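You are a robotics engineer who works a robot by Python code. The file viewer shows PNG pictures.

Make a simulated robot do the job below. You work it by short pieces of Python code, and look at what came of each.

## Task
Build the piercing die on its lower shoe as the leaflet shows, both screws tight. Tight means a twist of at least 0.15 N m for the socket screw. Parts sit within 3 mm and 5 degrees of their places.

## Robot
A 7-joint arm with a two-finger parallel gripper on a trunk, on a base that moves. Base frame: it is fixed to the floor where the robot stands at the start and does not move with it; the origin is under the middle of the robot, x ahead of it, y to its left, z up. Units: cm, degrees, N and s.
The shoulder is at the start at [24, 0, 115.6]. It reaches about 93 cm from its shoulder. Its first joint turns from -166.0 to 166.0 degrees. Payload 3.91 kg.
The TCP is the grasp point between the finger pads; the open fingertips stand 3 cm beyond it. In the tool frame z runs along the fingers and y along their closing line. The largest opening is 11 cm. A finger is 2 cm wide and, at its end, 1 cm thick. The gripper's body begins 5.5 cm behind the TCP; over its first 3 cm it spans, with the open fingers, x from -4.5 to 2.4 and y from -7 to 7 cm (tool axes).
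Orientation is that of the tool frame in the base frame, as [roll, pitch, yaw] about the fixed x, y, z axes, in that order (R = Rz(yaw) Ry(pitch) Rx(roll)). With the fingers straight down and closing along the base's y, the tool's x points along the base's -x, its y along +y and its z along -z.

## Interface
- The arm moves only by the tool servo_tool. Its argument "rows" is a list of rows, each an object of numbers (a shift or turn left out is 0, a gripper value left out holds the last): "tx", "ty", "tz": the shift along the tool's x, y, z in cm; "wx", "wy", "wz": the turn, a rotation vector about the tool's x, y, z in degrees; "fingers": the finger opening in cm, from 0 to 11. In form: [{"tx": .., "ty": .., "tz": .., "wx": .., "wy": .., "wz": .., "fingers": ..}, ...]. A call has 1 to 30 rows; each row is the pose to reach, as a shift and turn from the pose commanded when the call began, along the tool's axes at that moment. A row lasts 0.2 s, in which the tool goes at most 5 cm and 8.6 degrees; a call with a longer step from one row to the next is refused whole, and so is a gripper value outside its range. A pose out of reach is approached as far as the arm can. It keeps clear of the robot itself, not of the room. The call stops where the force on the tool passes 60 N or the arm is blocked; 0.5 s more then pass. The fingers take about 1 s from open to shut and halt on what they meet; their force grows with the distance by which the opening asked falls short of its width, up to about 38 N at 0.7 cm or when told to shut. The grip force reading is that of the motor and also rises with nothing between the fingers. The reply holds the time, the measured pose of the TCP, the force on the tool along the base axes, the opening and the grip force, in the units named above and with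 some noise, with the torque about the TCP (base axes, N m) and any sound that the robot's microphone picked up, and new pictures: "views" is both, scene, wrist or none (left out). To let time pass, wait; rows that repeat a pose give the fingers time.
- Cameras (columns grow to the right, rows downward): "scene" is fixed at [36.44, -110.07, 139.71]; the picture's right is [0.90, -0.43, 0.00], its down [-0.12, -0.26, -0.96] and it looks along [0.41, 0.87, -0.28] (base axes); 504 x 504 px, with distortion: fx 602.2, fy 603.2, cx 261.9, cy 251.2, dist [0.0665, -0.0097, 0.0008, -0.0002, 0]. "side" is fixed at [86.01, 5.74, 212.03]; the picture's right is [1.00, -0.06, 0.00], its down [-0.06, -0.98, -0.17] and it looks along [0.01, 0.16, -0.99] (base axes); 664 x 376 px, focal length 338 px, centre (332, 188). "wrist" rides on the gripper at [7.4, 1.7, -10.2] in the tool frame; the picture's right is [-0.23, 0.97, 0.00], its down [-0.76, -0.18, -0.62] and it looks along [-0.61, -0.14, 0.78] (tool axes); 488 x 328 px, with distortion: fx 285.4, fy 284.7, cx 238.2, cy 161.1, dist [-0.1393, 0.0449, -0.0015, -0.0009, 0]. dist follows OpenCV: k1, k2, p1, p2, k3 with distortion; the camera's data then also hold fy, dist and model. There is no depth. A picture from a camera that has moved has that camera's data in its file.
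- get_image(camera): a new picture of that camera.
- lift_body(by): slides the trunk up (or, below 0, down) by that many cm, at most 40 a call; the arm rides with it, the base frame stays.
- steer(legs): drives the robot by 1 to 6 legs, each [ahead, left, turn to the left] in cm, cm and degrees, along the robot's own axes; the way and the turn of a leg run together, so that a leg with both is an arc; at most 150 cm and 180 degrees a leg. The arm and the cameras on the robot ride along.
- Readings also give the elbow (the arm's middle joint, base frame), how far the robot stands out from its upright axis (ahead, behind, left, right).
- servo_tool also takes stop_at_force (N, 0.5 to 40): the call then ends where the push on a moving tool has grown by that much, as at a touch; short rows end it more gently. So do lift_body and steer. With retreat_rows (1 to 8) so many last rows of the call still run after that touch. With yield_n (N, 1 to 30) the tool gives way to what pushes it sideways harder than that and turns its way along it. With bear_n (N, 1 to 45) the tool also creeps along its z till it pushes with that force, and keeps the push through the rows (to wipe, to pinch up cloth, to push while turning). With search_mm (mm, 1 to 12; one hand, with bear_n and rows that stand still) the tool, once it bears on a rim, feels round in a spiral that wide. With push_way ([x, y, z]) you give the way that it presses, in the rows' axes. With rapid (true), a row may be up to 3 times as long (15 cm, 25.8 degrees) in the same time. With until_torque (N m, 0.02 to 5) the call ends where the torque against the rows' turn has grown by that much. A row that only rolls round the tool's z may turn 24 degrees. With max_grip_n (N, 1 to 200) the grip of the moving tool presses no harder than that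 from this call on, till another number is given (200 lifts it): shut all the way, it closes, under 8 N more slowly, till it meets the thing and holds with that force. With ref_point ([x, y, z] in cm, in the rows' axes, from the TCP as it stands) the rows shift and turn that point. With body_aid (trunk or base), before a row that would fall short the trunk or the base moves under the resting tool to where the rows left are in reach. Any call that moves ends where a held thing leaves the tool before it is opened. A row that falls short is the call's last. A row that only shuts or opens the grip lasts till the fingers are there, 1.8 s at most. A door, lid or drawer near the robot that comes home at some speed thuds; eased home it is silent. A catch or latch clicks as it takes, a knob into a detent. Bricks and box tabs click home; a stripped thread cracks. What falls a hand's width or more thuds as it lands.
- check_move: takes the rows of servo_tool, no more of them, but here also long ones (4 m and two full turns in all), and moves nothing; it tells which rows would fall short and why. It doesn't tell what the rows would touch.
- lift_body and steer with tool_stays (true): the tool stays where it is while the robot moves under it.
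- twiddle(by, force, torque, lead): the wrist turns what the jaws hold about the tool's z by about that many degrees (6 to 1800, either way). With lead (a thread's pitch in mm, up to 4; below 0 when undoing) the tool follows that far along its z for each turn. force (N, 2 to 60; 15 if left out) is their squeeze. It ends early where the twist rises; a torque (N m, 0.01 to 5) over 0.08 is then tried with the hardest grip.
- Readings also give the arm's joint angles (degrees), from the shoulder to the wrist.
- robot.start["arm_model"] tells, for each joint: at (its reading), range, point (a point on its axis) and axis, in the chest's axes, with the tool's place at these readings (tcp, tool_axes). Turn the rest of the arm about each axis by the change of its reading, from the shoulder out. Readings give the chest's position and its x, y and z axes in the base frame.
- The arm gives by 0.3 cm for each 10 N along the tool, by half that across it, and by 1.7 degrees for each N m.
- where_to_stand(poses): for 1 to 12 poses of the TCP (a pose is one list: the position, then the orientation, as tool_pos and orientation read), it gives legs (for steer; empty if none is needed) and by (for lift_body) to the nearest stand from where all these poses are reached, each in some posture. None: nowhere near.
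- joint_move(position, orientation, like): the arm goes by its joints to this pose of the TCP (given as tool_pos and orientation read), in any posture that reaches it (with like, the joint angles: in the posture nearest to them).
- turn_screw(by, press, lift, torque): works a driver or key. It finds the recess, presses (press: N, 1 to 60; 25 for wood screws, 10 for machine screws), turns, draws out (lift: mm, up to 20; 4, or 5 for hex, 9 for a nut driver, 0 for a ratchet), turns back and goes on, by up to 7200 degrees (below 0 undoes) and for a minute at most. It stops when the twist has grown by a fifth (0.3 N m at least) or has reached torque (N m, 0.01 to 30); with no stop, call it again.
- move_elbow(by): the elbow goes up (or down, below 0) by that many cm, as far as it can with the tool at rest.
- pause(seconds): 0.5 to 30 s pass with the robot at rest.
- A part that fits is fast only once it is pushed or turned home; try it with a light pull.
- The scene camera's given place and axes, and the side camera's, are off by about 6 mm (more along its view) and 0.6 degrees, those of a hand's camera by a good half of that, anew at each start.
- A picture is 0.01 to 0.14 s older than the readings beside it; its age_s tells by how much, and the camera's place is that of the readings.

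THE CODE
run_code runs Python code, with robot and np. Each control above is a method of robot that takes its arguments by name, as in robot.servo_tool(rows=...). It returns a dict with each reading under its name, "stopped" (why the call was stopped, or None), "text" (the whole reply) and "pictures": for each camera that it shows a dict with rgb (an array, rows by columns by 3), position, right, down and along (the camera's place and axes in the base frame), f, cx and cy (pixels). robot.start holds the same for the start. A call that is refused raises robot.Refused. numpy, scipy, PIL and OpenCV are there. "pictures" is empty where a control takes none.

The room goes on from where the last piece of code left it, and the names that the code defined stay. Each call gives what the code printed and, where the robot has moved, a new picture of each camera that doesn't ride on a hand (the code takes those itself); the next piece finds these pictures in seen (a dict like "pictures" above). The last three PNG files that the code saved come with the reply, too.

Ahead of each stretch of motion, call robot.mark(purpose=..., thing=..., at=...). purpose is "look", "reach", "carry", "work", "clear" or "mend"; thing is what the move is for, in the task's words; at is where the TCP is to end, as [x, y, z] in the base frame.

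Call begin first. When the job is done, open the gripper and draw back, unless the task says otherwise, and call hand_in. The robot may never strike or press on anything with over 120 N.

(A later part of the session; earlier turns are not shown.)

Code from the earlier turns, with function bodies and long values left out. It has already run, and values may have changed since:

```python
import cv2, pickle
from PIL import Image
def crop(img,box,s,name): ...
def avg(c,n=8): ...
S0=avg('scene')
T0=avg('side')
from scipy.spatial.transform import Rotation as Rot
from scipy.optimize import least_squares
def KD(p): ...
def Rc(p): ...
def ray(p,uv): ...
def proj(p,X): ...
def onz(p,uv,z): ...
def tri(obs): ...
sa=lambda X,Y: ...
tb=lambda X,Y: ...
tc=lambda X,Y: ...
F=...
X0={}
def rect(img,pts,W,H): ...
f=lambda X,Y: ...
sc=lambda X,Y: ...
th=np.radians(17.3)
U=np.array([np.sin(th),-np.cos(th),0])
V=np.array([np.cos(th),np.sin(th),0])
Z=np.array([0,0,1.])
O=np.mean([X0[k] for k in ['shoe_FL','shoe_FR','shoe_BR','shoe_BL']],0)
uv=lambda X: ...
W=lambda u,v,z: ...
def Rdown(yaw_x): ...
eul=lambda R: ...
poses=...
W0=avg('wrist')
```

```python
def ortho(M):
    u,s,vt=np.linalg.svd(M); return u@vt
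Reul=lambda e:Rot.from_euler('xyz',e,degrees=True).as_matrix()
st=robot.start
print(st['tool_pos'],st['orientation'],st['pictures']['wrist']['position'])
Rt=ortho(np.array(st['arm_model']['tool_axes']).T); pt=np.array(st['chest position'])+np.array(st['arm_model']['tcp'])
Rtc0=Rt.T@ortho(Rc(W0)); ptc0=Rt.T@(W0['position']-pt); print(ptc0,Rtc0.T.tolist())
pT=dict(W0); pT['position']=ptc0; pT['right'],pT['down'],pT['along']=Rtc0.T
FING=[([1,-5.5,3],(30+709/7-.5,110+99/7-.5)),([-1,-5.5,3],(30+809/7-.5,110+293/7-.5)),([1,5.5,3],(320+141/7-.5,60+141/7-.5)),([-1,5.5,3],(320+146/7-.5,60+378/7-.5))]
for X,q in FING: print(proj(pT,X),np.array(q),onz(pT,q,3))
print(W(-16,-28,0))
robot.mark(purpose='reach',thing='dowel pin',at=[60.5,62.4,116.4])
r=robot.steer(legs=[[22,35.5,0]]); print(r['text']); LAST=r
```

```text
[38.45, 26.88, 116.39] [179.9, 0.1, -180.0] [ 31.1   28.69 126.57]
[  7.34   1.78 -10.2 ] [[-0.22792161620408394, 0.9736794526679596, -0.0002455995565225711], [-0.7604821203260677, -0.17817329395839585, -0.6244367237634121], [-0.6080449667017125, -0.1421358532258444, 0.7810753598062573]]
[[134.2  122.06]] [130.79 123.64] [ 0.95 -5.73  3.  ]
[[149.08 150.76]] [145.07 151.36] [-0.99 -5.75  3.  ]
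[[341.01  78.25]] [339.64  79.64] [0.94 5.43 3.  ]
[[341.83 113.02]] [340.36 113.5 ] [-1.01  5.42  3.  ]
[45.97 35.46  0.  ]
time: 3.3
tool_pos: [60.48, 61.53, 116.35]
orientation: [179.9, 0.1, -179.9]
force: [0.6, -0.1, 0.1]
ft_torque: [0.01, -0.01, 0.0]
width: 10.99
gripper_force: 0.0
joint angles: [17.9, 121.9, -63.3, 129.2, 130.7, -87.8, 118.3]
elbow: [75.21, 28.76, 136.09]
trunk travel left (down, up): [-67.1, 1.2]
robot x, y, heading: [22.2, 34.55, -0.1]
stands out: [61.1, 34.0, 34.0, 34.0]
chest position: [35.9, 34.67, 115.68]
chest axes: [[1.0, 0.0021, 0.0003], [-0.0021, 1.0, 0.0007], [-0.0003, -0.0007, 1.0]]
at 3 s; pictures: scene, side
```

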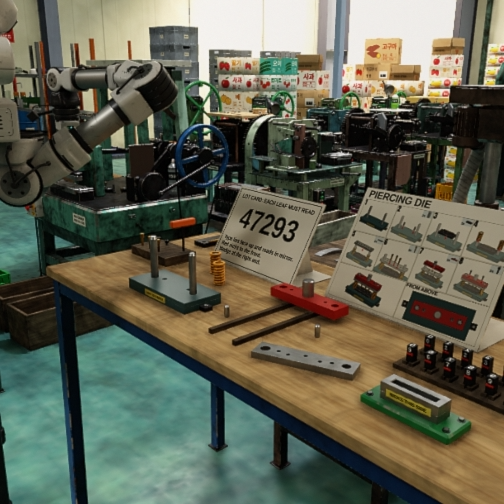

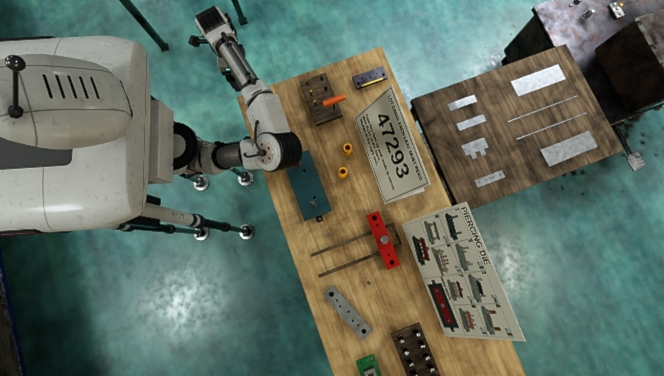

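```python
from scipy.spatial.transform import Slerp
from scipy.ndimage import gaussian_filter1d
VW={}
def toolpose(p):
    R=ortho(Rc(p))@Rtc0.T; return np.array(p['position'])-R@ptc0,R
def snap(name,n=4,s=2.5,fn='w.png'):
    p=avg('wrist',n); p['tp'],p['tR']=toolpose(p); VW[name]=p
    if fn: crop(p['rgb'],(0,0,488,328),s,fn)
    return p
def now():
    return toolpose(robot.get_image(camera='wrist')['pictures']['wrist'])
CMD=list(now())
def Rtool(az,tilt=0):
    # tool x along azimuth az; tilt>0 leans the body away from +x
    return Rdown(az)@Rot.from_rotvec([0,np.radians(tilt),0]).as_matrix()
def plan(wps,start=None,step=4.2,astep=7.5,blend=2.0,ramp=2.0):
    p0,R0=start if start is not None else CMD
    Ps=[p0]+[np.array(w[0],float) for w in wps]; Rs=[R0]+[w[1] for w in wps]
    pp=[Ps[0]];qq=[Rot.from_matrix(Rs[0]).as_quat()]; ds=0.02
    for i in range(len(wps)):
        rv=Rot.from_matrix(Rs[i].T@Rs[i+1]).as_rotvec()
        L=max(np.linalg.norm(Ps[i+1]-Ps[i])/step,np.degrees(np.linalg.norm(rv))/astep); n=max(2,int(L/ds))
        for t in np.arange(1,n+1)/n:
            pp.append(Ps[i]+(Ps[i+1]-Ps[i])*t); q=(Rot.from_matrix(Rs[i])*Rot.from_rotvec(rv*t)).as_quat()
            qq.append(q if q@qq[-1]>0 else -q)
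    pp=np.array(pp);qq=np.array(qq); sg=max(blend/step/ds/2,0.5); pad=int(4*sg)+1
    pp=gaussian_filter1d(np.pad(pp,((pad,pad),(0,0)),'edge'),sg,axis=0,mode='nearest'); qq=gaussian_filter1d(np.pad(qq,((pad,pad),(0,0)),'edge'),sg,axis=0,mode='nearest')
    RR=Rot.from_quat(qq)
    d=np.maximum(np.linalg.norm(np.diff(pp,axis=0),axis=1)/step,np.degrees((RR[:-1].inv()*RR[1:]).magnitude())/astep); s=np.r_[0,np.cumsum(d)]
    for n in range(1,200):
        k=np.arange(n); v=np.minimum(1,np.minimum((k+1)/(ramp+1),(n-k)/(ramp+1)))
        if v.sum()>=s[-1]: break
    ss=np.cumsum(v)/v.sum()*s[-1]; idx=np.minimum(np.searchsorted(s,ss),len(s)-1); idx[-1]=len(s)-1
    return [(pp[i],RR[int(i)].as_matrix()) for i in idx]
def torows(path,start,fingers=None,f_at=0):
    p0,R0=start; rows=[]
    for i,(p,R) in enumerate(path):
        t=R0.T@(p-p0); w=np.degrees(Rot.from_matrix(R0.T@R).as_rotvec())
        row=dict(zip(['tx','ty','tz','wx','wy','wz'],[round(float(x),4) for x in np.r_[t,w]]))
        if fingers is not None and i>=f_at: row['fingers']=float(fingers)
        rows.append(row)
    return rows
def brief(r):
    p=np.array(r['tool_pos'])
    print('t',r['time'],'pos',p,'uv',uv(p),'ori',r['orientation'],'F',r['force'],'T',r['ft_torque'],'w',r['width'],'g',r['gripper_force'],'q',r['joint angles'],'STOP' if r['stopped'] else '',r['stopped'] or '')
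    for l in r['text'].split('\n'):
        if not l.startswith(('time','tool_pos','orientation','force:','ft_torque','width','gripper_force','joint angles','elbow','trunk travel','robot x','stands out','chest')): print('   >',l)
def go(wps,fingers=None,f_at=0,step=4.2,astep=7.5,blend=2.0,ramp=2.0,hold=0,**kw):
    global LAST
    path=plan(wps,None,step,astep,blend,ramp); path+= [path[-1]]*hold
    while path:
        part,path=path[:30],path[30:]
        r=robot.servo_tool(rows=torows(part,CMD,fingers,f_at),**kw); LAST=r; f_at=max(0,f_at-30)
        if r['stopped'] or 'bear_n' in kw or 'yield_n' in kw:
            CMD[:]=now(); break
        CMD[:]=part[-1]
    brief(r); p,R=now(); print('   err',p-CMD[0],np.degrees(Rot.from_matrix(R@CMD[1].T).as_rotvec()))
    return r
def chk(wps):
    print(robot.check_move(rows=torows([(np.array(w[0]),w[1]) for w in wps],CMD))['text'])
def mark(purpose,thing,at): robot.mark(purpose=purpose,thing=thing,at=[round(float(x),1) for x in at])
snap('v0')
print(uv(CMD[0]))
chk([(W(-16,4,110),Rtool(197)),(W(0,4,106),Rtool(220)),(W(20,1,100),Rtool(250,12)),(W(20,1,91),Rtool(250,12)),(W(5,1,106),Rtool(250,12)),(W(5,1,93),Rtool(250,12)),(W(5,1,106),Rtool(250,12)),(W(41,8.5,91),Rtool(107,12)),(W(-5,1,106),Rtool(107,12)),(W(-5,1,93),Rtool(107,12)),(W(-31.6,38.5,105),Rtool(197)),(W(-31.6,38.5,89),Rtool(197)),(W(0,0,105),Rtool(107)),(W(0,0,92),Rtool(107)),(W(-8.3,0,95),Rtool(197)),(W(47.8,-2.3,89),Rtool(129))])
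```

```text
[-36.77  -6.47 116.3 ]
Traceback (most recent call last):
  File "code8", line 65, in <module>
    chk([(W(-16,4,110),Rtool(197)),(W(0,4,106),Rtool(220)),(W(20,1,100),Rtool(250,12)),(W(20,1,91),Rtool(250,12)),(W(5,1,106),Rtool(250,12)),(W(5,1,93),Rtool(250,12)),(W(5,1,106),Rtool(250,12)),(W(41,8.5,91),Rtool(107,12)),(W(-5,1,106),Rtool(107,12)),(W(-5,1,93),Rtool(107,12)),(W(-31.6,38.5,105),Rtool(197)),(W(-31.6,38.5,89),Rtool(197)),(W(0,0,105),Rtool(107)),(W(0,0,92),Rtool(107)),(W(-8.3,0,95),Rtool(197)),(W(47.8,-2.3,89),Rtool(129))])
    ~~~^^^^^^^^^^^^^^^^^^^^^^^^^^^^^^^^^^^^^^^^^^^^^^^^^^^^^^^^^^^^^^^^^^^^^^^^^^^^^^^^^^^^^^^^^^^^^^^^^^^^^^^^^^^^^^^^^^^^^^^^^^^^^^^^^^^^^^^^^^^^^^^^^^^^^^^^^^^^^^^^^^^^^^^^^^^^^^^^^^^^^^^^^^^^^^^^^^^^^^^^^^^^^^^^^^^^^^^^^^^^^^^^^^^^^^^^^^^^^^^^^^^^^^^^^^^^^^^^^^^^^^^^^^^^^^^^^^^^^^^^^^^^^^^^^^^^^^^^^^^^^^^^^^^^^^^^^^^^^^^^^^^^^^^^^^^^^^^^^^^^^^^^^^^^^^^^^^^^^^^^^^^^^^^^^^^^^^^^^^^^^^^^^^^^^^^^^^^^^^^^^^^^^^^^^^^^^^^^^^^^^^^^^^^^^^^^^^^
  File "code8", line 61, in chk
    print(robot.check_move(rows=torows([(np.array(w[0]),w[1]) for w in wps],CMD))['text'])
          ~~~~~~~~~~~~~~~~^^^^^^^^^^^^^^^^^^^^^^^^^^^^^^^^^^^^^^^^^^^^^^^^^^^^^^^
Refused: row 16 goes too far
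at 3 s; pictures: scene, side, w.png
```

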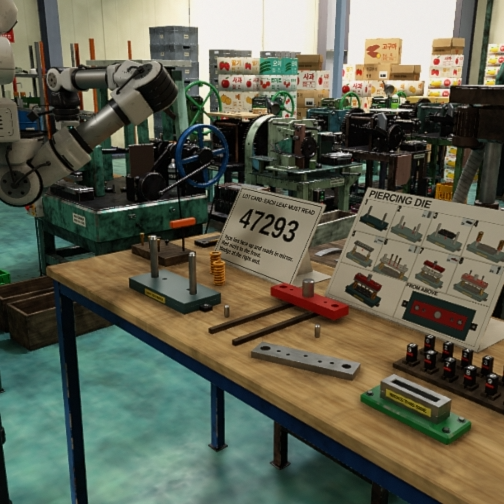

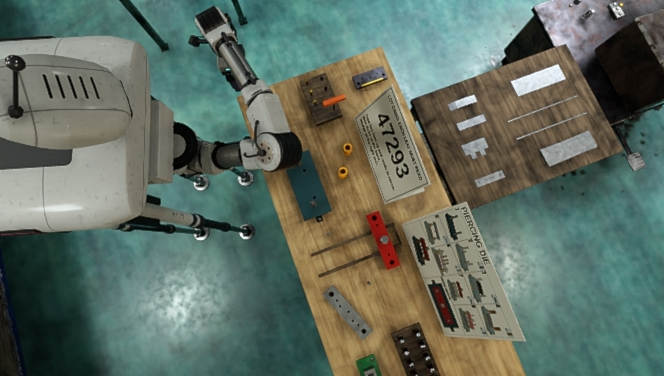

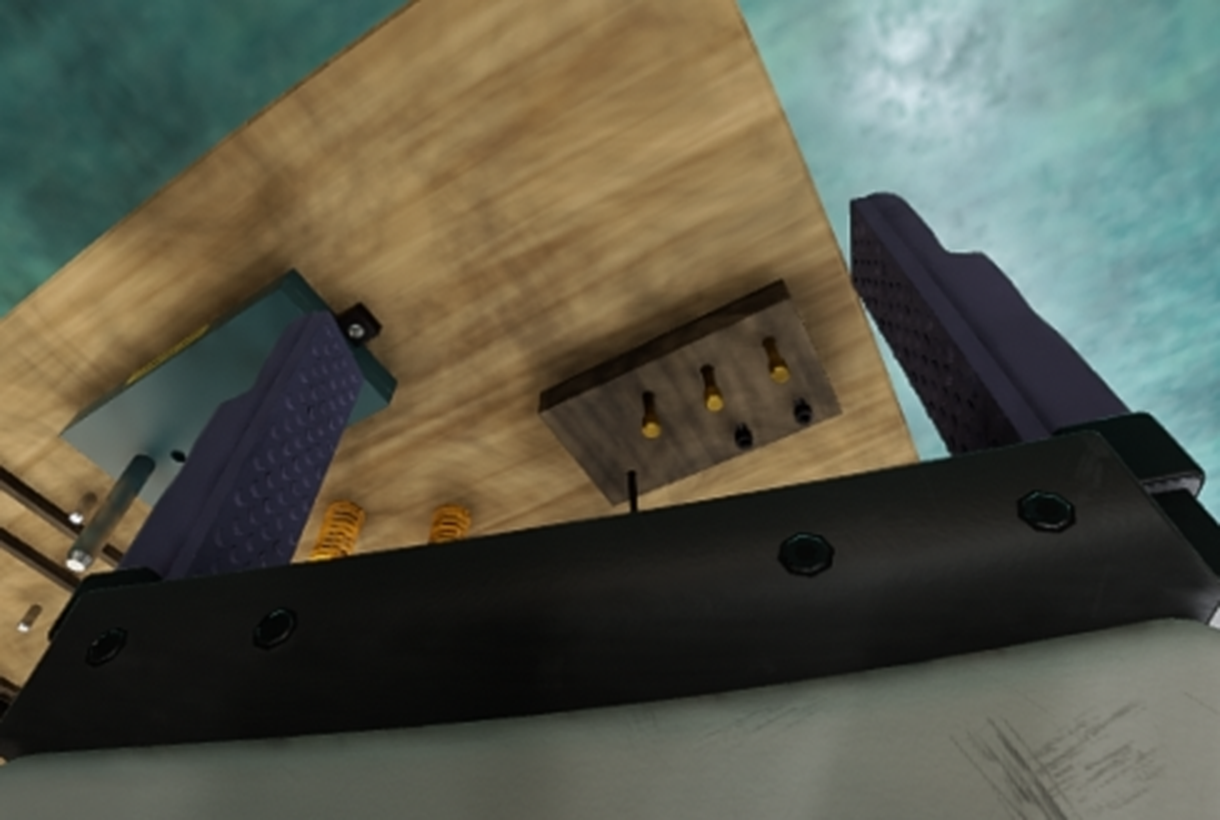

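```python
chk([(W(-16,4,110),Rtool(197)),(W(0,4,106),Rtool(220)),(W(20,1,100),Rtool(250,12)),(W(20,1,91),Rtool(250,12)),(W(5,1,106),Rtool(250,12)),(W(5,1,93),Rtool(250,12)),(W(5,1,106),Rtool(250,12)),(W(41,8.5,91),Rtool(107,12)),(W(-5,1,106),Rtool(107,12)),(W(-5,1,93),Rtool(107,12)),(W(-31.6,38.5,105),Rtool(197)),(W(-31.6,38.5,89),Rtool(197)),(W(0,0,105),Rtool(107)),(W(0,0,92),Rtool(107))])
chk([(W(-8.3,0,110),Rtool(197)),(W(-8.3,0,95),Rtool(197)),(W(47.8,-2.3,89),Rtool(129)),(W(28.7,18.8,91),Rtool(107)),(W(0,0,99),Rtool(107)),(W(-5.6,0,112),Rtool(197))])
```

```text
every row is in reach
every row is in reach
at 3 s; pictures: scene, side
```

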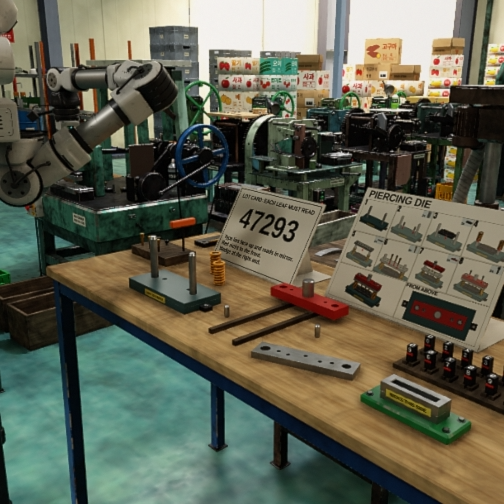

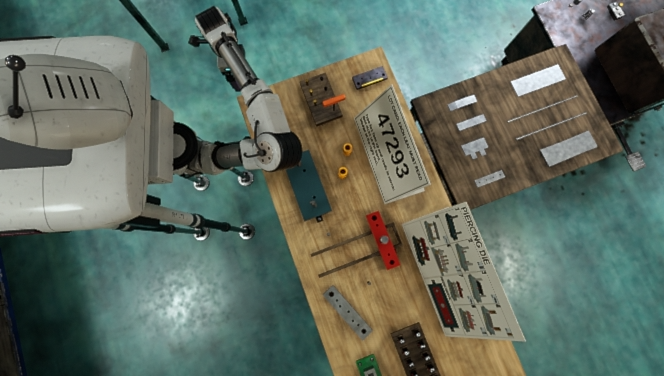

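```python
mark('reach','dowel pin',W(19.9,1,90.6))
go([(W(-16,-1,111),Rtool(195)),(W(0,-1,106.5),Rtool(210))])
snap('v1')
```

```text
t 6.2 pos [ 76.43  28.06 106.54] uv [  0.13  -1.12 106.54] ori [179.9, 0.1, -150.3] F [-0.1, 0.6, 0.6] T [0.03, -0.02, 0.01] w 10.99 g 0.1 q [81.9, 97.0, -70.8, 136.5, 108.9, -97.6, 27.4]  
   > joints allow a turn about the tool's z of: [100.0, -200.0]
   err [-0.22 -0.03 -0.01] [ 0.19  0.01 -0.26]
at 6 s; pictures: scene, side, w.png
```

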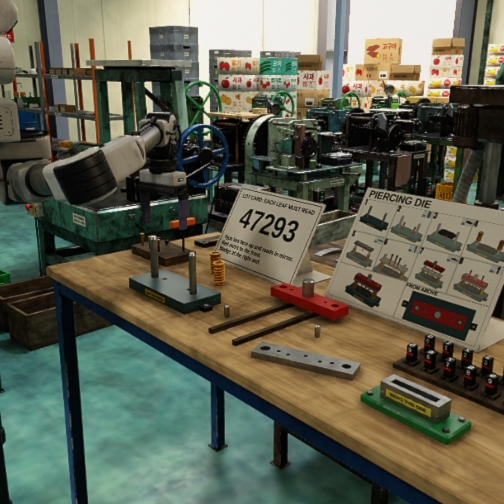

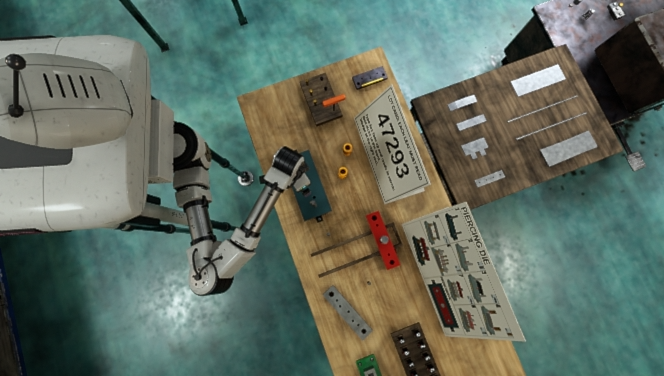

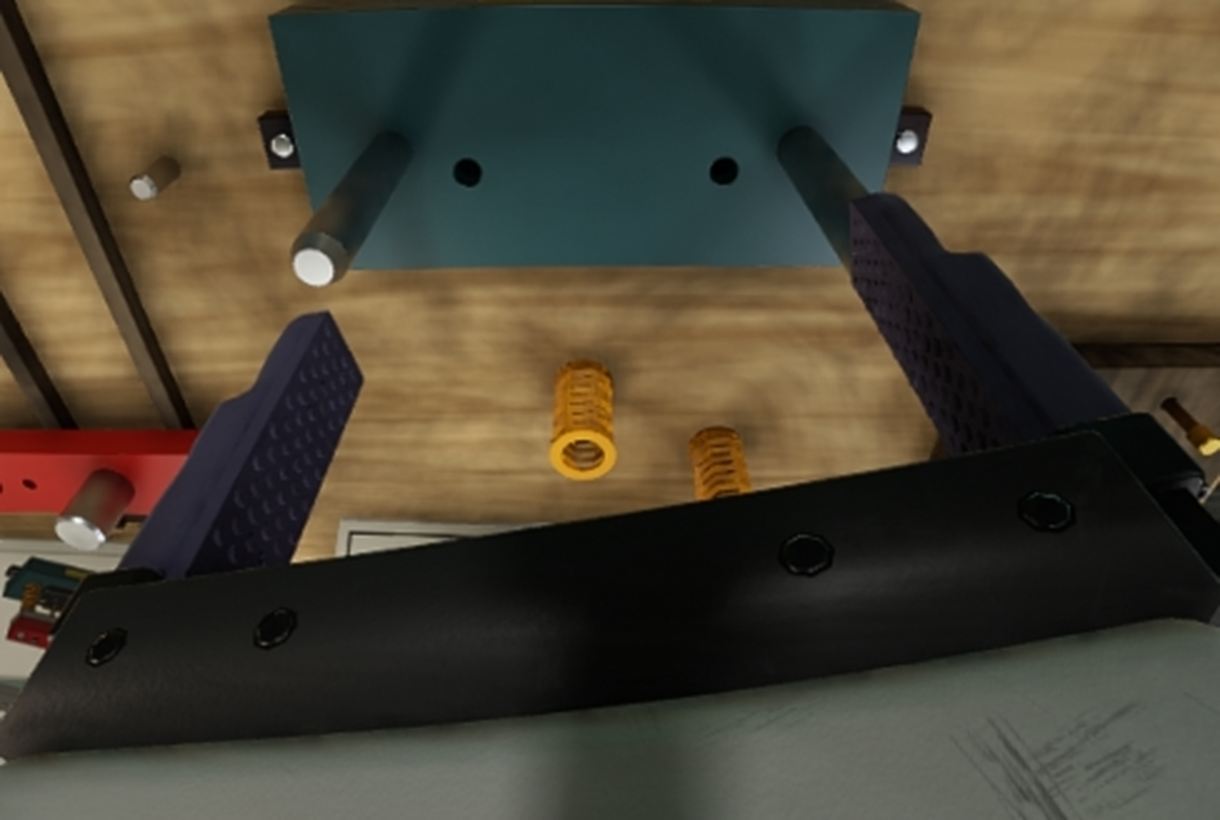

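```python
def tip(X,R,d=3.0): return (np.array(X)-R[:,2]*d,R)
R1=Rtool(250,12)
go([(W(13,1,105.5),Rtool(235,7)),tip(W(19.9,1,94),R1)],fingers=4,blend=4)
snap('v2')
```

```text
t 8.4 pos [84.36 10.27 96.84] uv [19.47  1.16 96.84] ori [-180.0, -12.1, -110.0] F [-0.9, 0.2, -0.1] T [-0.01, 0.01, -0.01] w 3.96 g 0.1 q [84.5, 96.7, -92.0, 114.4, 87.5, -94.7, -40.2]  
   > joints allow a turn about the tool's z of: [210.0, -130.0]
   err [-0.12 -0.12 -0.1 ] [-0.14  0.06  0.04]
at 8 s; pictures: scene, side, w.png
```

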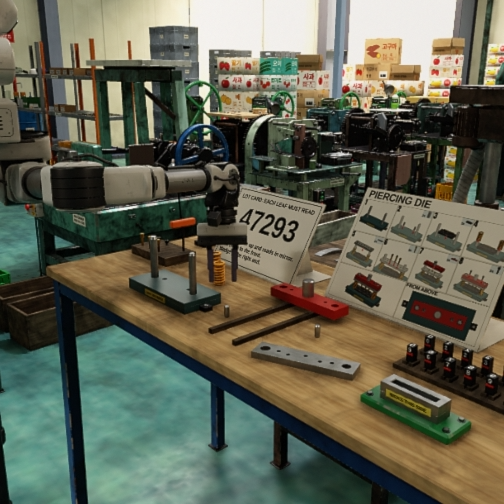

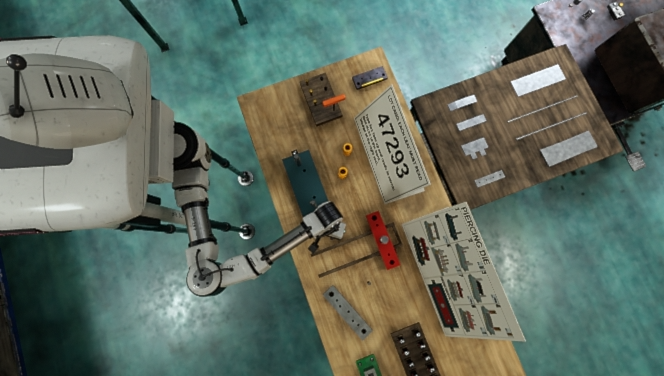

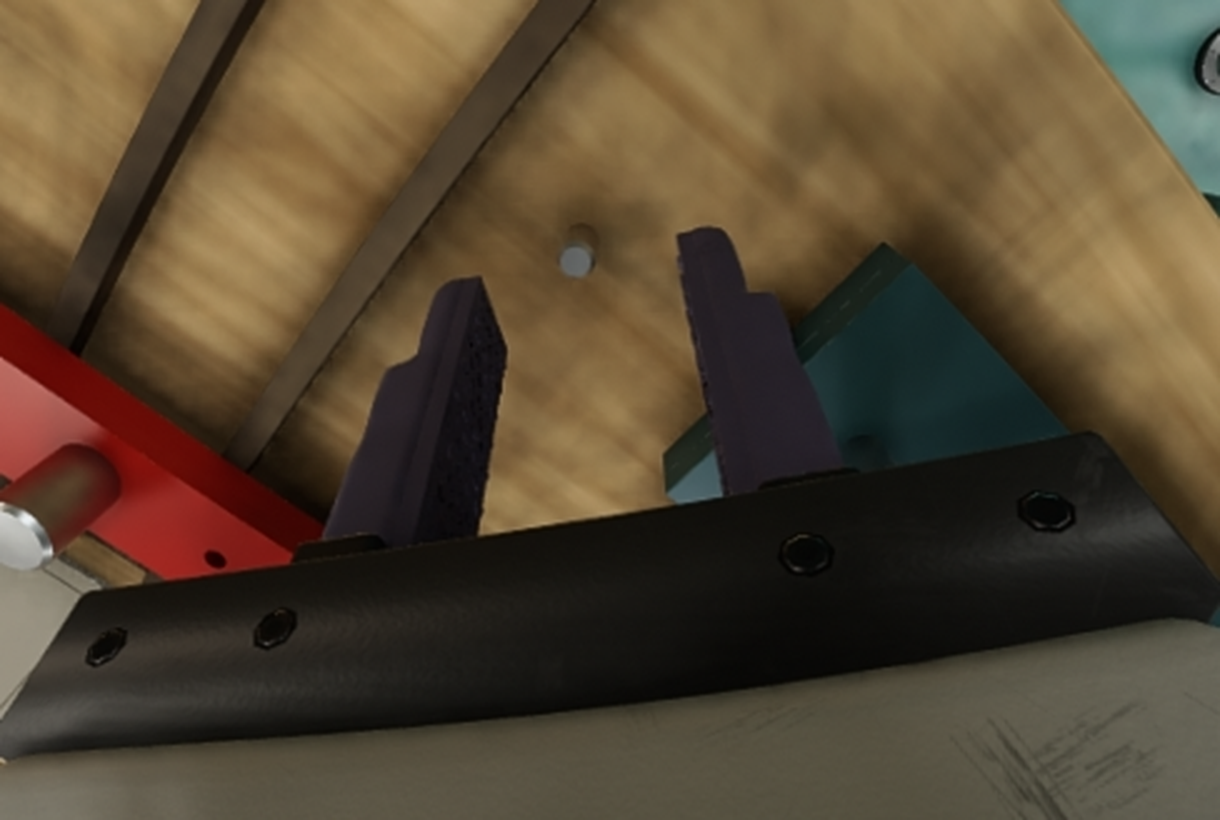

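```python
VW['S0']=S0; VW['T0']=T0
w=lambda X,Y:(X/2.5-.5,Y/2.5-.5)
OBS={}
for k,(a,b) in F.items(): OBS[('S0',k)]=a; OBS[('T0',k)]=b
def add(v,**kw):
    for k,q in kw.items(): OBS[(v,k)]=w(*q)
add('v0',shoe_FR=(62,433),shoe_BL=(391,404),shoe_FL=(280,284),holeR=(178,456),postRtop=(75,564),dow1=(75,519),dow2=(23,627),p1=(779,374),p3=(652,430),scr2=(743,439),keybase=(632,472),blockFR=(538,411),boltL=(355,331))
add('v1',shoe_FR=(269,15),shoe_FL=(920,12),holeR=(467,172),holeL=(723,171),postRtop=(313,267),dow1=(142,188),spr2=(583,455),redShank=(78,534),p3=(1210,445),boltL=(907,141),boltR=(281,146))
add('v2',shoe_FR=(909,262),shoe_BR=(665,491),dow1=(575,261),redShank=(14,538))
def montage(items,fn='m.png',h=12,s=10,cols=5):
    tiles=[]
    for lab,img,q in items:
        M=np.array([[s,0,h*s-s*q[0]],[0,s,h*s-s*q[1]]],float)
        t=cv2.warpAffine(img,M,(2*h*s,2*h*s),flags=cv2.INTER_CUBIC).astype(float)
        lo,hi=np.percentile(t,0.5),np.percentile(t,99.5); t=(np.clip((t-lo)/(hi-lo+1),0,1)**0.8*255).astype(np.uint8)
        c=h*s
        for a,b in [((c-9,c),(c-3,c)),((c+3,c),(c+9,c)),((c,c-9),(c,c-3)),((c,c+3),(c,c+9))]: cv2.line(t,a,b,(255,0,255),1)
        cv2.putText(t,lab,(3,14),0,0.5,(0,255,0),1); t[0]=255;t[:,0]=255; tiles.append(t)
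    while len(tiles)%cols: tiles.append(tiles[0]*0)
    Image.fromarray(np.vstack([np.hstack(tiles[i:i+cols]) for i in range(0,len(tiles),cols)])).save(fn)
def mon(views,fn='m.png'):
    global MK
    MK=[k for k in OBS if k[0] in views]; montage([('%d %s %s'%(i,*k),VW[k[0]]['rgb'],OBS[k]) for i,k in enumerate(MK)],fn)
def fix(*pts):
    for X,Y in pts:
        i=int(Y//240)*5+int(X//240); k=MK[i]; OBS[k]=(OBS[k][0]+(X%240-120)/10,OBS[k][1]+(Y%240-120)/10)
mon(['v0','v1','v2'])
FING+=[([1,-1.98,3],w(481,276)),([-1,-1.98,3],w(508,351)),([1,1.98,3],w(676,234))]
montage([('f',W0['rgb'] if i<4 else VW['v2']['rgb'],q) for i,(X,q) in enumerate(FING)],'a.png')
```

```text
at 8 s; pictures: m.png, a.png
```

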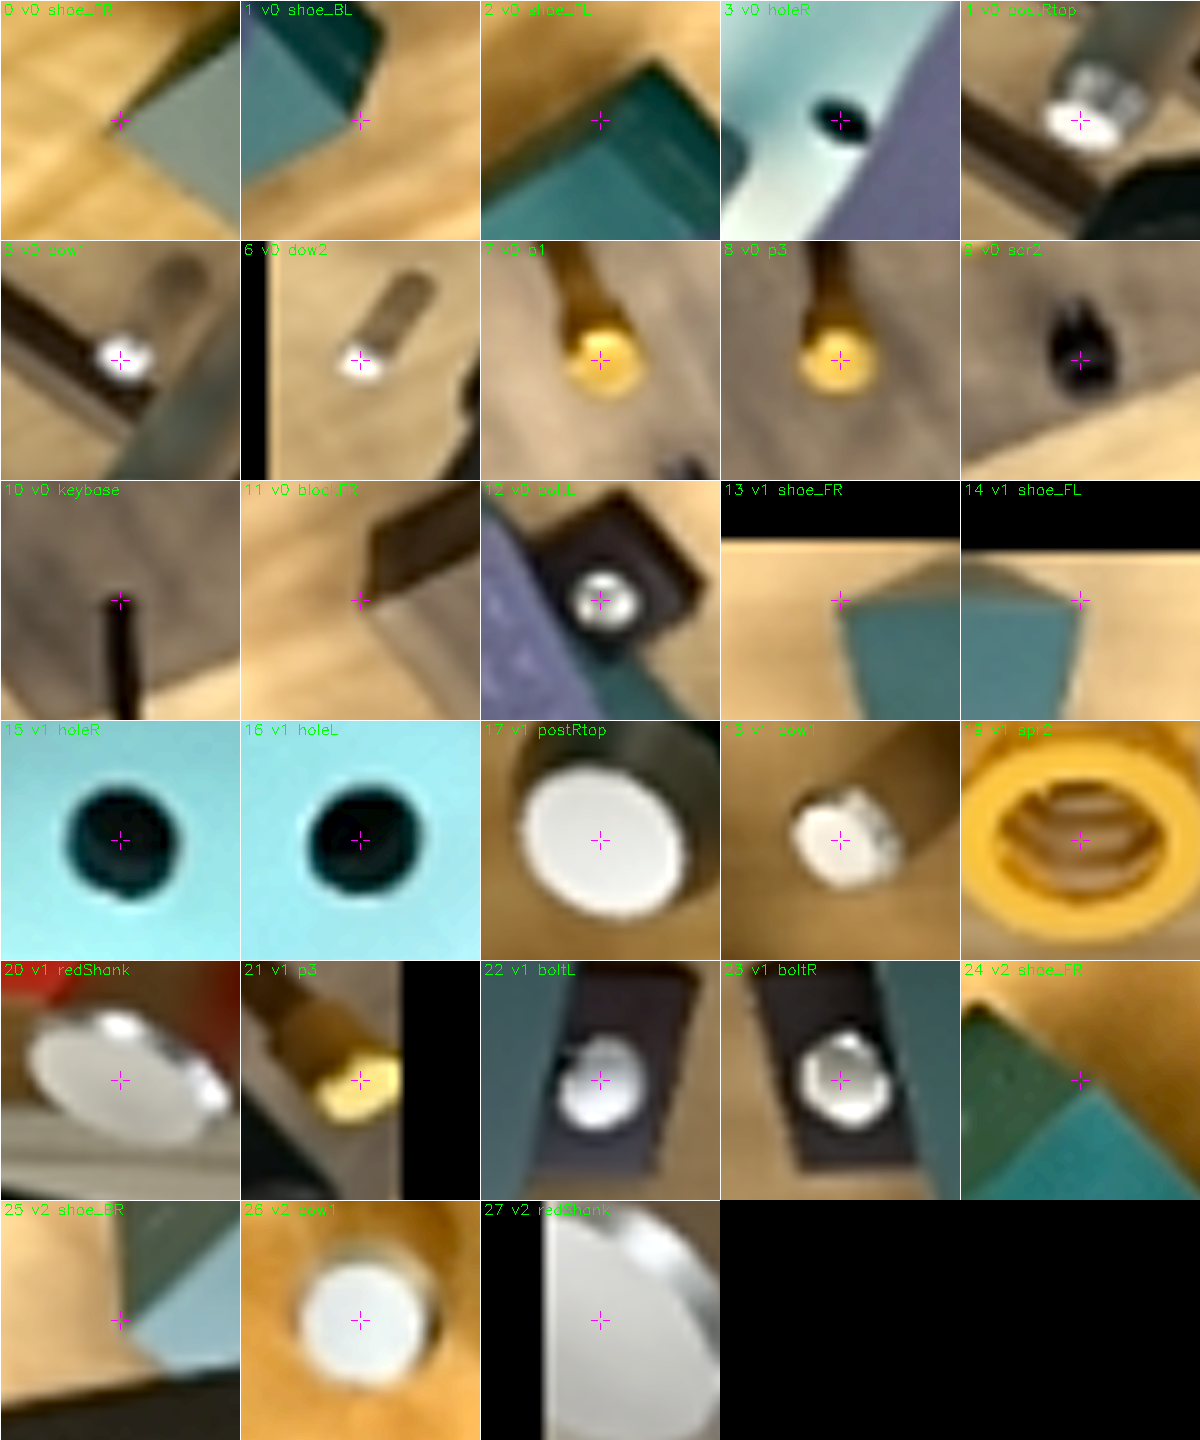

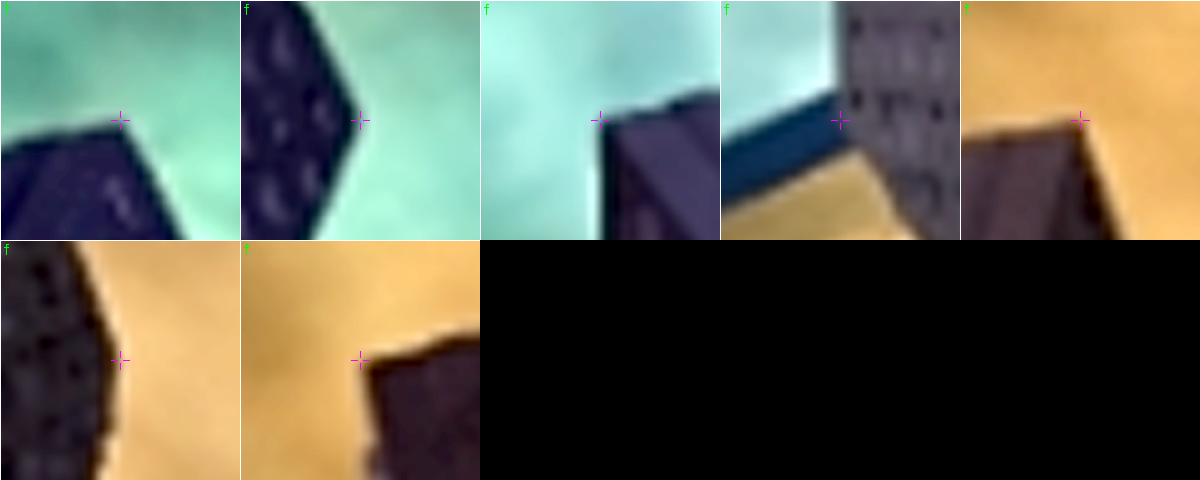

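```python
fix((107,131),(355,123),(597,145),(842,121),(1081,125),(124,359),(361,362),(605,363),(839,362),(1085,372),(120,605),(363,604),(605,606),(837,606),(1086,601),(123,841),(364,840),(602,840),(838,845),(1081,843),(116,1091),(360,1087),(597,1094),(843,1086),(1093,1086),(126,1331),(361,1322))
del OBS[('v2','redShank')]
for i,d in enumerate([(.2,.2),(.2,0),(0,.2),(0,.2),(.1,.2),(-.1,0),(.1,.3)]): FING[i]=(FING[i][0],tuple(np.array(FING[i][1])+d))
def mk(p,pos,R):
    q={k:p[k] for k in ('f','fy','cx','cy','dist','rgb') if k in p}; q['position']=pos; q['right'],q['down'],q['along']=R.T; return q
rv=lambda a:Rot.from_rotvec(np.radians(a)).as_matrix()
CAL={'he':np.zeros(6),'S':np.zeros(6),'T':np.zeros(6)}; DV={}
def cam(v,cal=None,dv=None):
    cal=cal or CAL; p=VW[v] if isinstance(v,str) else v
    if 'tp' in p:
        d=dv if dv is not None else np.zeros(6); tp=p['tp']+d[:3]; tR=rv(d[3:])@p['tR']
        return mk(p,tp+tR@(ptc0+cal['he'][:3]),tR@Rtc0@rv(cal['he'][3:]))
    c=cal['S' if p['rgb'].shape[0]==504 else 'T']
    return mk(p,p['position']+c[:3],ortho(Rc(p))@rv(c[3:]))
def camT(cal=None):
    cal=cal or CAL; return mk(W0,ptc0+cal['he'][:3],Rtc0@rv(cal['he'][3:]))
PT={}
SAMEZ=[['shoe_FL','shoe_FR','shoe_BR','shoe_BL','holeL','holeR'],['dow1','dow2'],['spr1','spr2'],['p1','p3'],['redH1','redH2'],['grH1','grH2','grmid']]
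def BA(verbose=True,sp=0.04,sr=0.07):
    from collections import Counter
    cnt=Counter(k[1] for k in OBS); names=[n for n in cnt if cnt[n]>=2]
    views=sorted({k[0] for k in OBS}); wv=[v for v in views if 'tp' in VW[v]]
    for n in names:
        if n not in PT: PT[n]=tri([(cam(k[0]),OBS[k]) for k in OBS if k[1]==n])[0]
    x0=np.r_[CAL['he'],CAL['S'],CAL['T'],np.zeros(3),np.zeros(6*len(wv)),np.concatenate([PT[n] for n in names])]
    ks={v:[k for k in OBS if k[0]==v and k[1] in names] for v in views}
    def un(x):
        return {'he':x[:6],'S':x[6:12],'T':x[12:18]},x[18:21],dict(zip(wv,x[21:21+6*len(wv)].reshape(-1,6))),dict(zip(names,x[21+6*len(wv):].reshape(-1,3)))
    def res(x,show=False):
        cal,fg,dv,pts=un(x); out=[cal['he'][:3]/.35,cal['he'][3:]/.35,cal['S'][:3]/.8,cal['S'][3:]/.6,cal['T'][:3]/.8,cal['T'][3:]/.6,fg/np.array([.05,.06,.05])]
        for v in views:
            if not ks[v]: continue
            e=proj(cam(v,cal,dv.get(v)),[pts[k[1]] for k in ks[v]])-np.array([OBS[k] for k in ks[v]]); out.append(e.ravel()/.35)
            if show:
                for k,ee in zip(ks[v],e):
                    if np.linalg.norm(ee)>0.7: print('  res',k,ee)
            if v in dv: out+= [dv[v][:3]/sp,dv[v][3:]/sr]
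        FX=np.array([f[0] for f in FING],float); FX=FX+np.sign(FX)*fg
        e=proj(camT(cal),FX)-np.array([f[1] for f in FING]); out.append(e.ravel()/.4)
        if show: print('fing',e.ravel(),fg)
        for g in SAMEZ:
            z=np.array([pts[n][2] for n in g if n in pts]); out.append((z-z.mean())/.01)
        return np.concatenate(out)
    s=least_squares(res,x0,loss='soft_l1',f_scale=2.5); cal,fg,dv,pts=un(s.x); CAL.update(cal); PT.update(pts); DV.update(dv)
    sd=np.sqrt(np.diag(np.linalg.inv(s.jac.T@s.jac))); c2,_,_,p2=un(sd); res(s.x,True)
    print('cost',s.cost,len(s.fun)-len(x0),CAL,'sd',c2['he'])
    if verbose:
        for v in dv: print(v,dv[v])
        for n in names: print(n,uv(PT[n]),p2[n])
BA()
```

```text
res ('S0', 'shoe_BL') [1.2  0.01]
  res ('S0', 'holeL') [0.84 0.48]
  res ('S0', 'p3') [-1.97 -0.79]
  res ('T0', 'postRtop') [ 0.66 -0.72]
  res ('T0', 'spr2') [0.14 0.75]
  res ('T0', 'p3') [-0.94 -0.49]
  res ('v0', 'shoe_BL') [-0.18 -0.75]
  res ('v0', 'p3') [ 0.25 -0.75]
  res ('v1', 'p3') [-19.37   0.3 ]
fing [-0.02 -0.19  0.08  0.03  0.07  0.04  0.3  -0.16 -0.22 -0.09  0.17  0.02 -0.46  0.23] [-0.04  0.06  0.  ]
cost 207.50549835985743 105 {'he': array([-0.13,  0.15, -0.02,  0.56, -0.12, -0.21]), 'S': array([ 1.51, -1.88, -1.08,  0.34, -0.45, -0.56]), 'T': array([ 0.37, -0.14,  0.91,  0.16,  0.01, -0.32])} sd [0.05 0.03 0.08 0.16 0.1  0.1 ]
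v0 [-0.02  0.01 -0.01  0.02  0.01  0.05]
v1 [ 0.11 -0.03 -0.01 -0.08 -0.02 -0.06]
v2 [-0.08  0.02  0.02  0.02  0.04  0.  ]
shoe_FL [-12.53  -4.52  87.65] [0.07 0.07 0.1 ]
shoe_FR [12.33 -4.63 87.65] [0.06 0.06 0.1 ]
shoe_BR [12.36  6.22 87.65] [0.07 0.07 0.1 ]
shoe_BL [-12.85   6.14  87.65] [0.11 0.08 0.1 ]
holeL [-5.47  1.84 87.65] [0.07 0.07 0.1 ]
holeR [ 5.26  1.79 87.65] [0.07 0.06 0.1 ]
postLtop [-8.35  0.56 98.74] [0.11 0.16 0.15]
postRtop [ 8.24  0.83 98.  ] [0.06 0.05 0.11]
spr1 [-7.52 19.94 90.9 ] [0.12 0.15 0.14]
spr2 [ 0.68 14.9  90.9 ] [0.1  0.07 0.14]
dow1 [19.93  1.95 87.68] [0.06 0.05 0.12]
dow2 [41.59  9.48 87.67] [0.11 0.12 0.12]
redH1 [20.32 19.8  88.37] [0.13 0.14 0.16]
redH2 [37.44 19.86 88.37] [0.14 0.15 0.16]
redShank [29.03 19.72 92.27] [0.12 0.08 0.14]
grH1 [40.48 -4.5  86.33] [0.12 0.15 0.15]
grH2 [56.27  1.77 86.33] [0.15 0.17 0.15]
grmid [48.18 -0.91 86.33] [0.13 0.16 0.15]
p1 [-37.68  14.49  91.56] [0.14 0.08 0.16]
p3 [-29.    14.35  91.57] [0.15 0.07 0.16]
keybase [-24.32  20.6   87.67] [0.14 0.08 0.16]
keytop [-24.14  20.66  97.22] [0.14 0.18 0.18]
scr2 [-33.21  20.57  89.14] [0.15 0.08 0.17]
dieH [-31.91  33.94  86.7 ] [0.18 0.23 0.24]
blockFR [-21.46  12.18  87.55] [0.11 0.08 0.14]
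boltL [-13.71   1.09  86.07] [0.08 0.07 0.12]
at 8 s; pictures: none, as the robot has not moved
```

```python
del OBS[('v1','p3')]; del OBS[('S0','shoe_BL')]; del OBS[('T0','postRtop')]
BA(sp=0.06,sr=0.1)
for v in ['v1','v2']: print(uv(onz(cam(v),OBS[(v,'dow1')],PT['dow1'][2])))
# table height from shoe's bottom corner
for v,q in [('v2',w(884,241)),('S0',sa(373,571))]:
    o,d=ray(cam(v,dv=DV.get(v)),q); t=((PT['shoe_FR']-o)[:2]@d[:2])/(d[:2]@d[:2]); print(uv(o+d*t))
o,d=ray(cam('S0'),sa(583,585)); t=((PT['dow1']-o)[:2]@d[:2])/(d[:2]@d[:2]); print(uv(o+d*t))
s=avg('scene'); crop(s['rgb'],(170,160,280,330),7,'a.png')
```

```text
fing [-0.05 -0.04  0.14  0.16  0.04 -0.07  0.19 -0.33 -0.18 -0.04  0.24  0.05 -0.3   0.17] [-0.03  0.07 -0.  ]
cost 26.334203593170695 99 {'he': array([-0.05,  0.09, -0.01,  0.31,  0.13, -0.05]), 'S': array([ 0.39, -1.21,  0.01, -0.11,  0.08, -0.39]), 'T': array([0.19, 0.2 , 0.6 , 0.04, 0.17, 0.14])} sd [0.06 0.04 0.08 0.18 0.12 0.1 ]
v0 [-0.04  0.   -0.02  0.02  0.02 -0.04]
v1 [ 0.1  -0.05  0.01 -0.03 -0.01 -0.02]
v2 [-0.05  0.05  0.01  0.03  0.03 -0.01]
shoe_FL [-12.64  -4.44  87.6 ] [0.08 0.08 0.11]
shoe_FR [12.22 -4.58 87.6 ] [0.06 0.07 0.11]
shoe_BR [12.26  6.32 87.6 ] [0.08 0.08 0.11]
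shoe_BL [-12.73   6.41  87.6 ] [0.11 0.08 0.11]
holeL [-5.56  1.94 87.6 ] [0.08 0.08 0.11]
holeR [ 5.2   1.88 87.6 ] [0.07 0.07 0.11]
postLtop [-8.4   0.8  98.62] [0.12 0.17 0.16]
postRtop [ 8.24  0.87 97.96] [0.07 0.06 0.12]
spr1 [-7.4  20.17 90.69] [0.13 0.15 0.14]
spr2 [ 0.61 15.19 90.69] [0.11 0.08 0.14]
dow1 [19.86  2.01 87.62] [0.07 0.07 0.13]
dow2 [41.49  9.44 87.62] [0.12 0.13 0.13]
redH1 [20.43 19.8  88.29] [0.13 0.15 0.16]
redH2 [37.5  19.77 88.29] [0.15 0.15 0.16]
redShank [28.99 19.8  92.18] [0.12 0.1  0.15]
grH1 [40.3  -4.64 86.4 ] [0.12 0.16 0.16]
grH2 [56.14  1.54 86.4 ] [0.15 0.18 0.16]
grmid [48.03 -1.1  86.4 ] [0.14 0.17 0.16]
p1 [-37.68  15.11  90.99] [0.14 0.09 0.15]
p3 [-28.66  15.14  90.99] [0.13 0.08 0.15]
keybase [-24.18  21.03  87.39] [0.14 0.09 0.17]
keytop [-24.04  21.05  96.89] [0.15 0.18 0.19]
scr2 [-33.13  21.11  88.79] [0.15 0.09 0.18]
dieH [-31.73  34.43  86.22] [0.18 0.23 0.25]
blockFR [-21.34  12.5   87.31] [0.12 0.09 0.15]
boltL [-13.82   1.15  86.16] [0.08 0.08 0.13]
[19.75  1.92 87.62]
[19.93  2.05 87.62]
[12.23 -4.61 84.85]
[12.24 -4.56 85.01]
[19.82  1.96 84.85]
at 8 s; pictures: a.png
```

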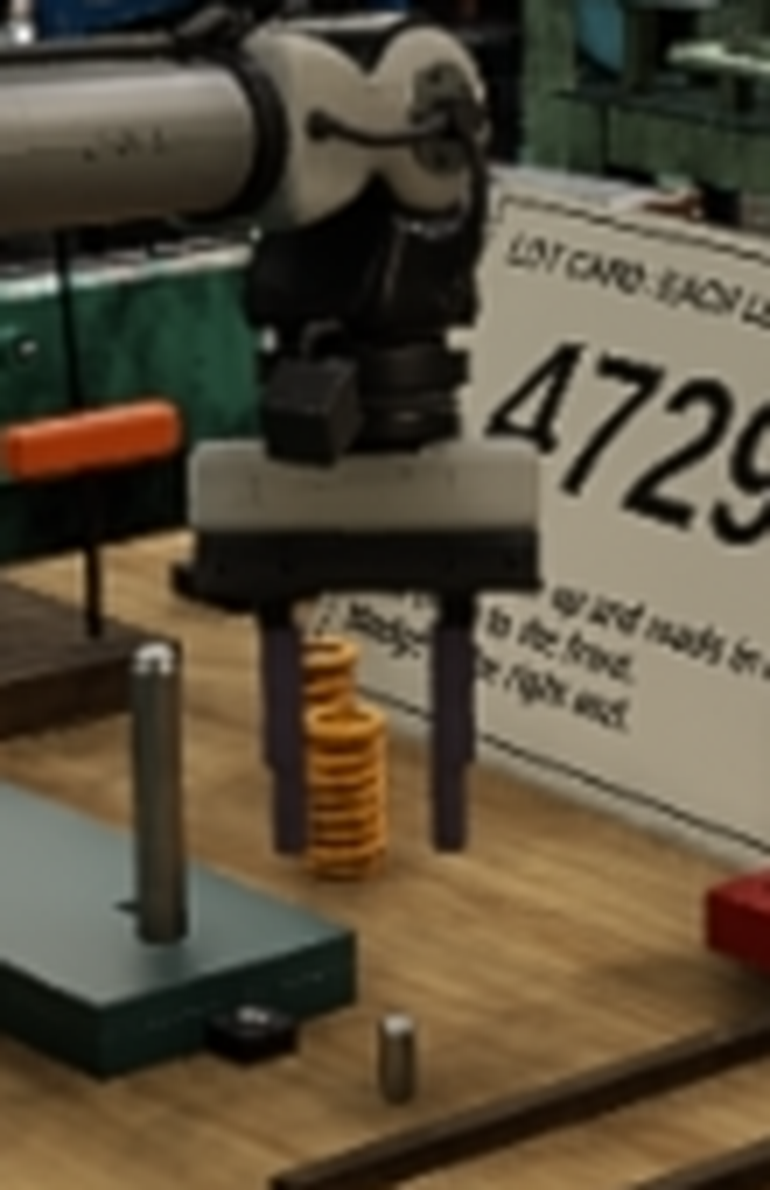

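```python
print(LAST['tool_pos'],now()[0],LAST['chest position'])
for i in range(2):
    r=robot.pause(seconds=0.5); p,R=now(); print(r['tool_pos'],p,r['orientation'],np.array(eul(R)),r['chest position'],r['joint angles'],r['force'])
a=avg('wrist',4)
g=lambda im:cv2.cvtColor(im,cv2.COLOR_RGB2GRAY).astype(np.float32)
def shift(a,b,box):
    x0,y0,x1,y1=box; M=np.eye(2,3,dtype=np.float32)
    return cv2.findTransformECC(g(a)[y0:y1,x0:x1],g(b)[y0:y1,x0:x1],M,cv2.MOTION_TRANSLATION)[1][:,2]
print(shift(VW['v2']['rgb'],a['rgb'],(40,0,400,85)))
```

```text
[84.36, 10.27, 96.84] [84.43 10.28 96.83] [35.89, 34.72, 115.48]
[84.36, 10.32, 96.83] [84.43 10.33 96.82] [-180.0, -12.1, -110.1] [-180.    -12.15 -110.  ] [35.9, 34.71, 115.47] [84.5, 96.6, -92.0, 114.5, 87.5, -94.7, -40.1] [-0.1, -0.3, -0.7]
[84.36, 10.32, 96.83] [84.44 10.33 96.82] [-180.0, -12.1, -110.1] [-180.    -12.15 -110.01] [35.9, 34.71, 115.47] [84.5, 96.6, -92.0, 114.5, 87.5, -94.7, -40.1] [-0.1, -0.7, 0.3]
[-0.12 -0.19]
at 9 s; pictures: scene, side
```

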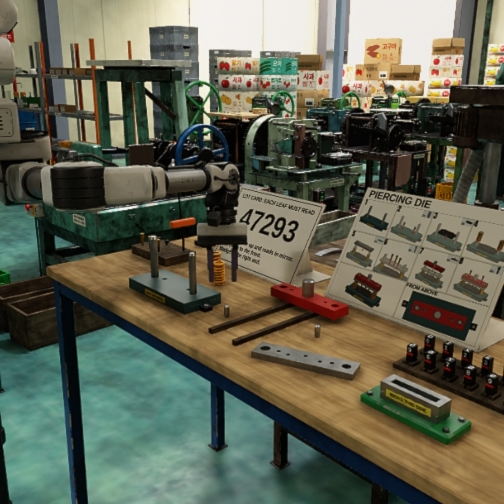

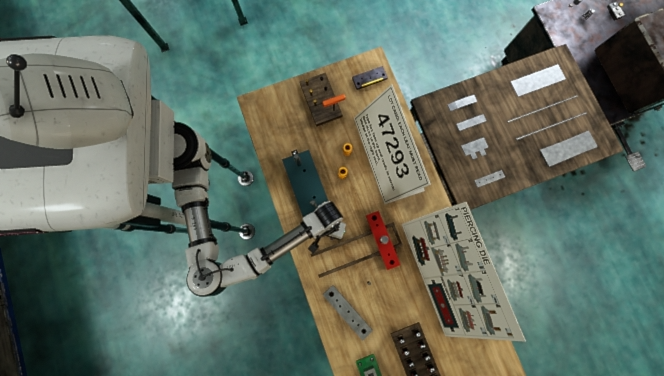

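```python
def he(r,p):
    R=Reul(r['orientation']); return R.T@(p['position']-np.array(r['tool_pos'])),np.degrees(Rot.from_matrix(R.T@ortho(Rc(p))@Rtc0.T).as_rotvec())
print(he(st,W0)); print(he(r,a))
print(he({'tool_pos':[76.43,28.06,106.54],'orientation':[179.9,0.1,-150.3]},VW['v1']),VW['v1']['tp'])
print(he({'tool_pos':[60.48, 61.53, 116.35],'orientation':[179.9,0.1,-179.9]},VW['v0']),VW['v0']['tp'])
```

```text
(array([  7.33,   1.83, -10.19]), array([ 0.09,  0.11, -0.01]))
(array([  7.3 ,   1.71, -10.21]), array([ 0.02,  0.05, -0.09]))
(array([  7.4 ,   1.95, -10.15]), array([-0.07,  0.01, -0.04])) [ 76.29  28.19 106.49]
(array([  7.47,   1.94, -10.16]), array([ 0.05,  0.07, -0.11])) [ 60.34  61.69 116.3 ]
at 9 s; pictures: none, as the robot has not moved
```

```python
for v,(p,o) in {'v0':([60.48, 61.53, 116.35],[179.9,0.1,-179.9]),'v1':([76.43,28.06,106.54],[179.9,0.1,-150.3]),'v2':([84.36,10.27,96.84],[-180,-12.1,-110.0])}.items():
    VW[v]['rp']=np.array(p); VW[v]['rR']=Reul(o); VW[v]['cp']=VW[v]['tp']; VW[v]['cR']=VW[v]['tR']
def use(k):
    for v in VW.values():
        if 'tp' in v: v['tp']=v[k+'p']; v['tR']=v[k+'R']
use('c'); BA(False,0.02,0.05)
use('r'); BA(False,0.02,0.05); print(DV)
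```

```text
res ('v0', 'shoe_FL') [-0.11 -0.83]
fing [-0.12 -0.07  0.02  0.15  0.08 -0.07  0.24 -0.32 -0.1  -0.08  0.29  0.03 -0.42  0.19] [-0.04  0.06  0.  ]
cost 33.820887632992914 99 {'he': array([-0.1 ,  0.09,  0.  ,  0.45,  0.11, -0.08]), 'S': array([ 0.43, -1.53, -0.05, -0.09,  0.02, -0.37]), 'T': array([ 0.23,  0.28,  0.69, -0.  ,  0.15,  0.08])} sd [0.05 0.03 0.08 0.14 0.09 0.1 ]
fing [ 0.01  0.02  0.18  0.21  0.01 -0.13  0.21 -0.38 -0.2  -0.    0.23  0.08 -0.3   0.15] [-0.03  0.07 -0.  ]
cost 24.613389652157135 99 {'he': array([-0.07,  0.11, -0.04,  0.43,  0.06, -0.04]), 'S': array([ 0.24, -0.96,  0.  , -0.1 ,  0.18, -0.36]), 'T': array([0.17, 0.15, 0.48, 0.02, 0.18, 0.24])} sd [0.05 0.03 0.07 0.13 0.09 0.1 ]
{'v0': array([-0.01,  0.  , -0.  , -0.  ,  0.01, -0.  ]), 'v1': array([ 0.01, -0.01,  0.  ,  0.  , -0.  , -0.02]), 'v2': array([-0.  ,  0.01,  0.  ,  0.01,  0.01, -0.  ])}
at 9 s; pictures: none, as the robot has not moved
```

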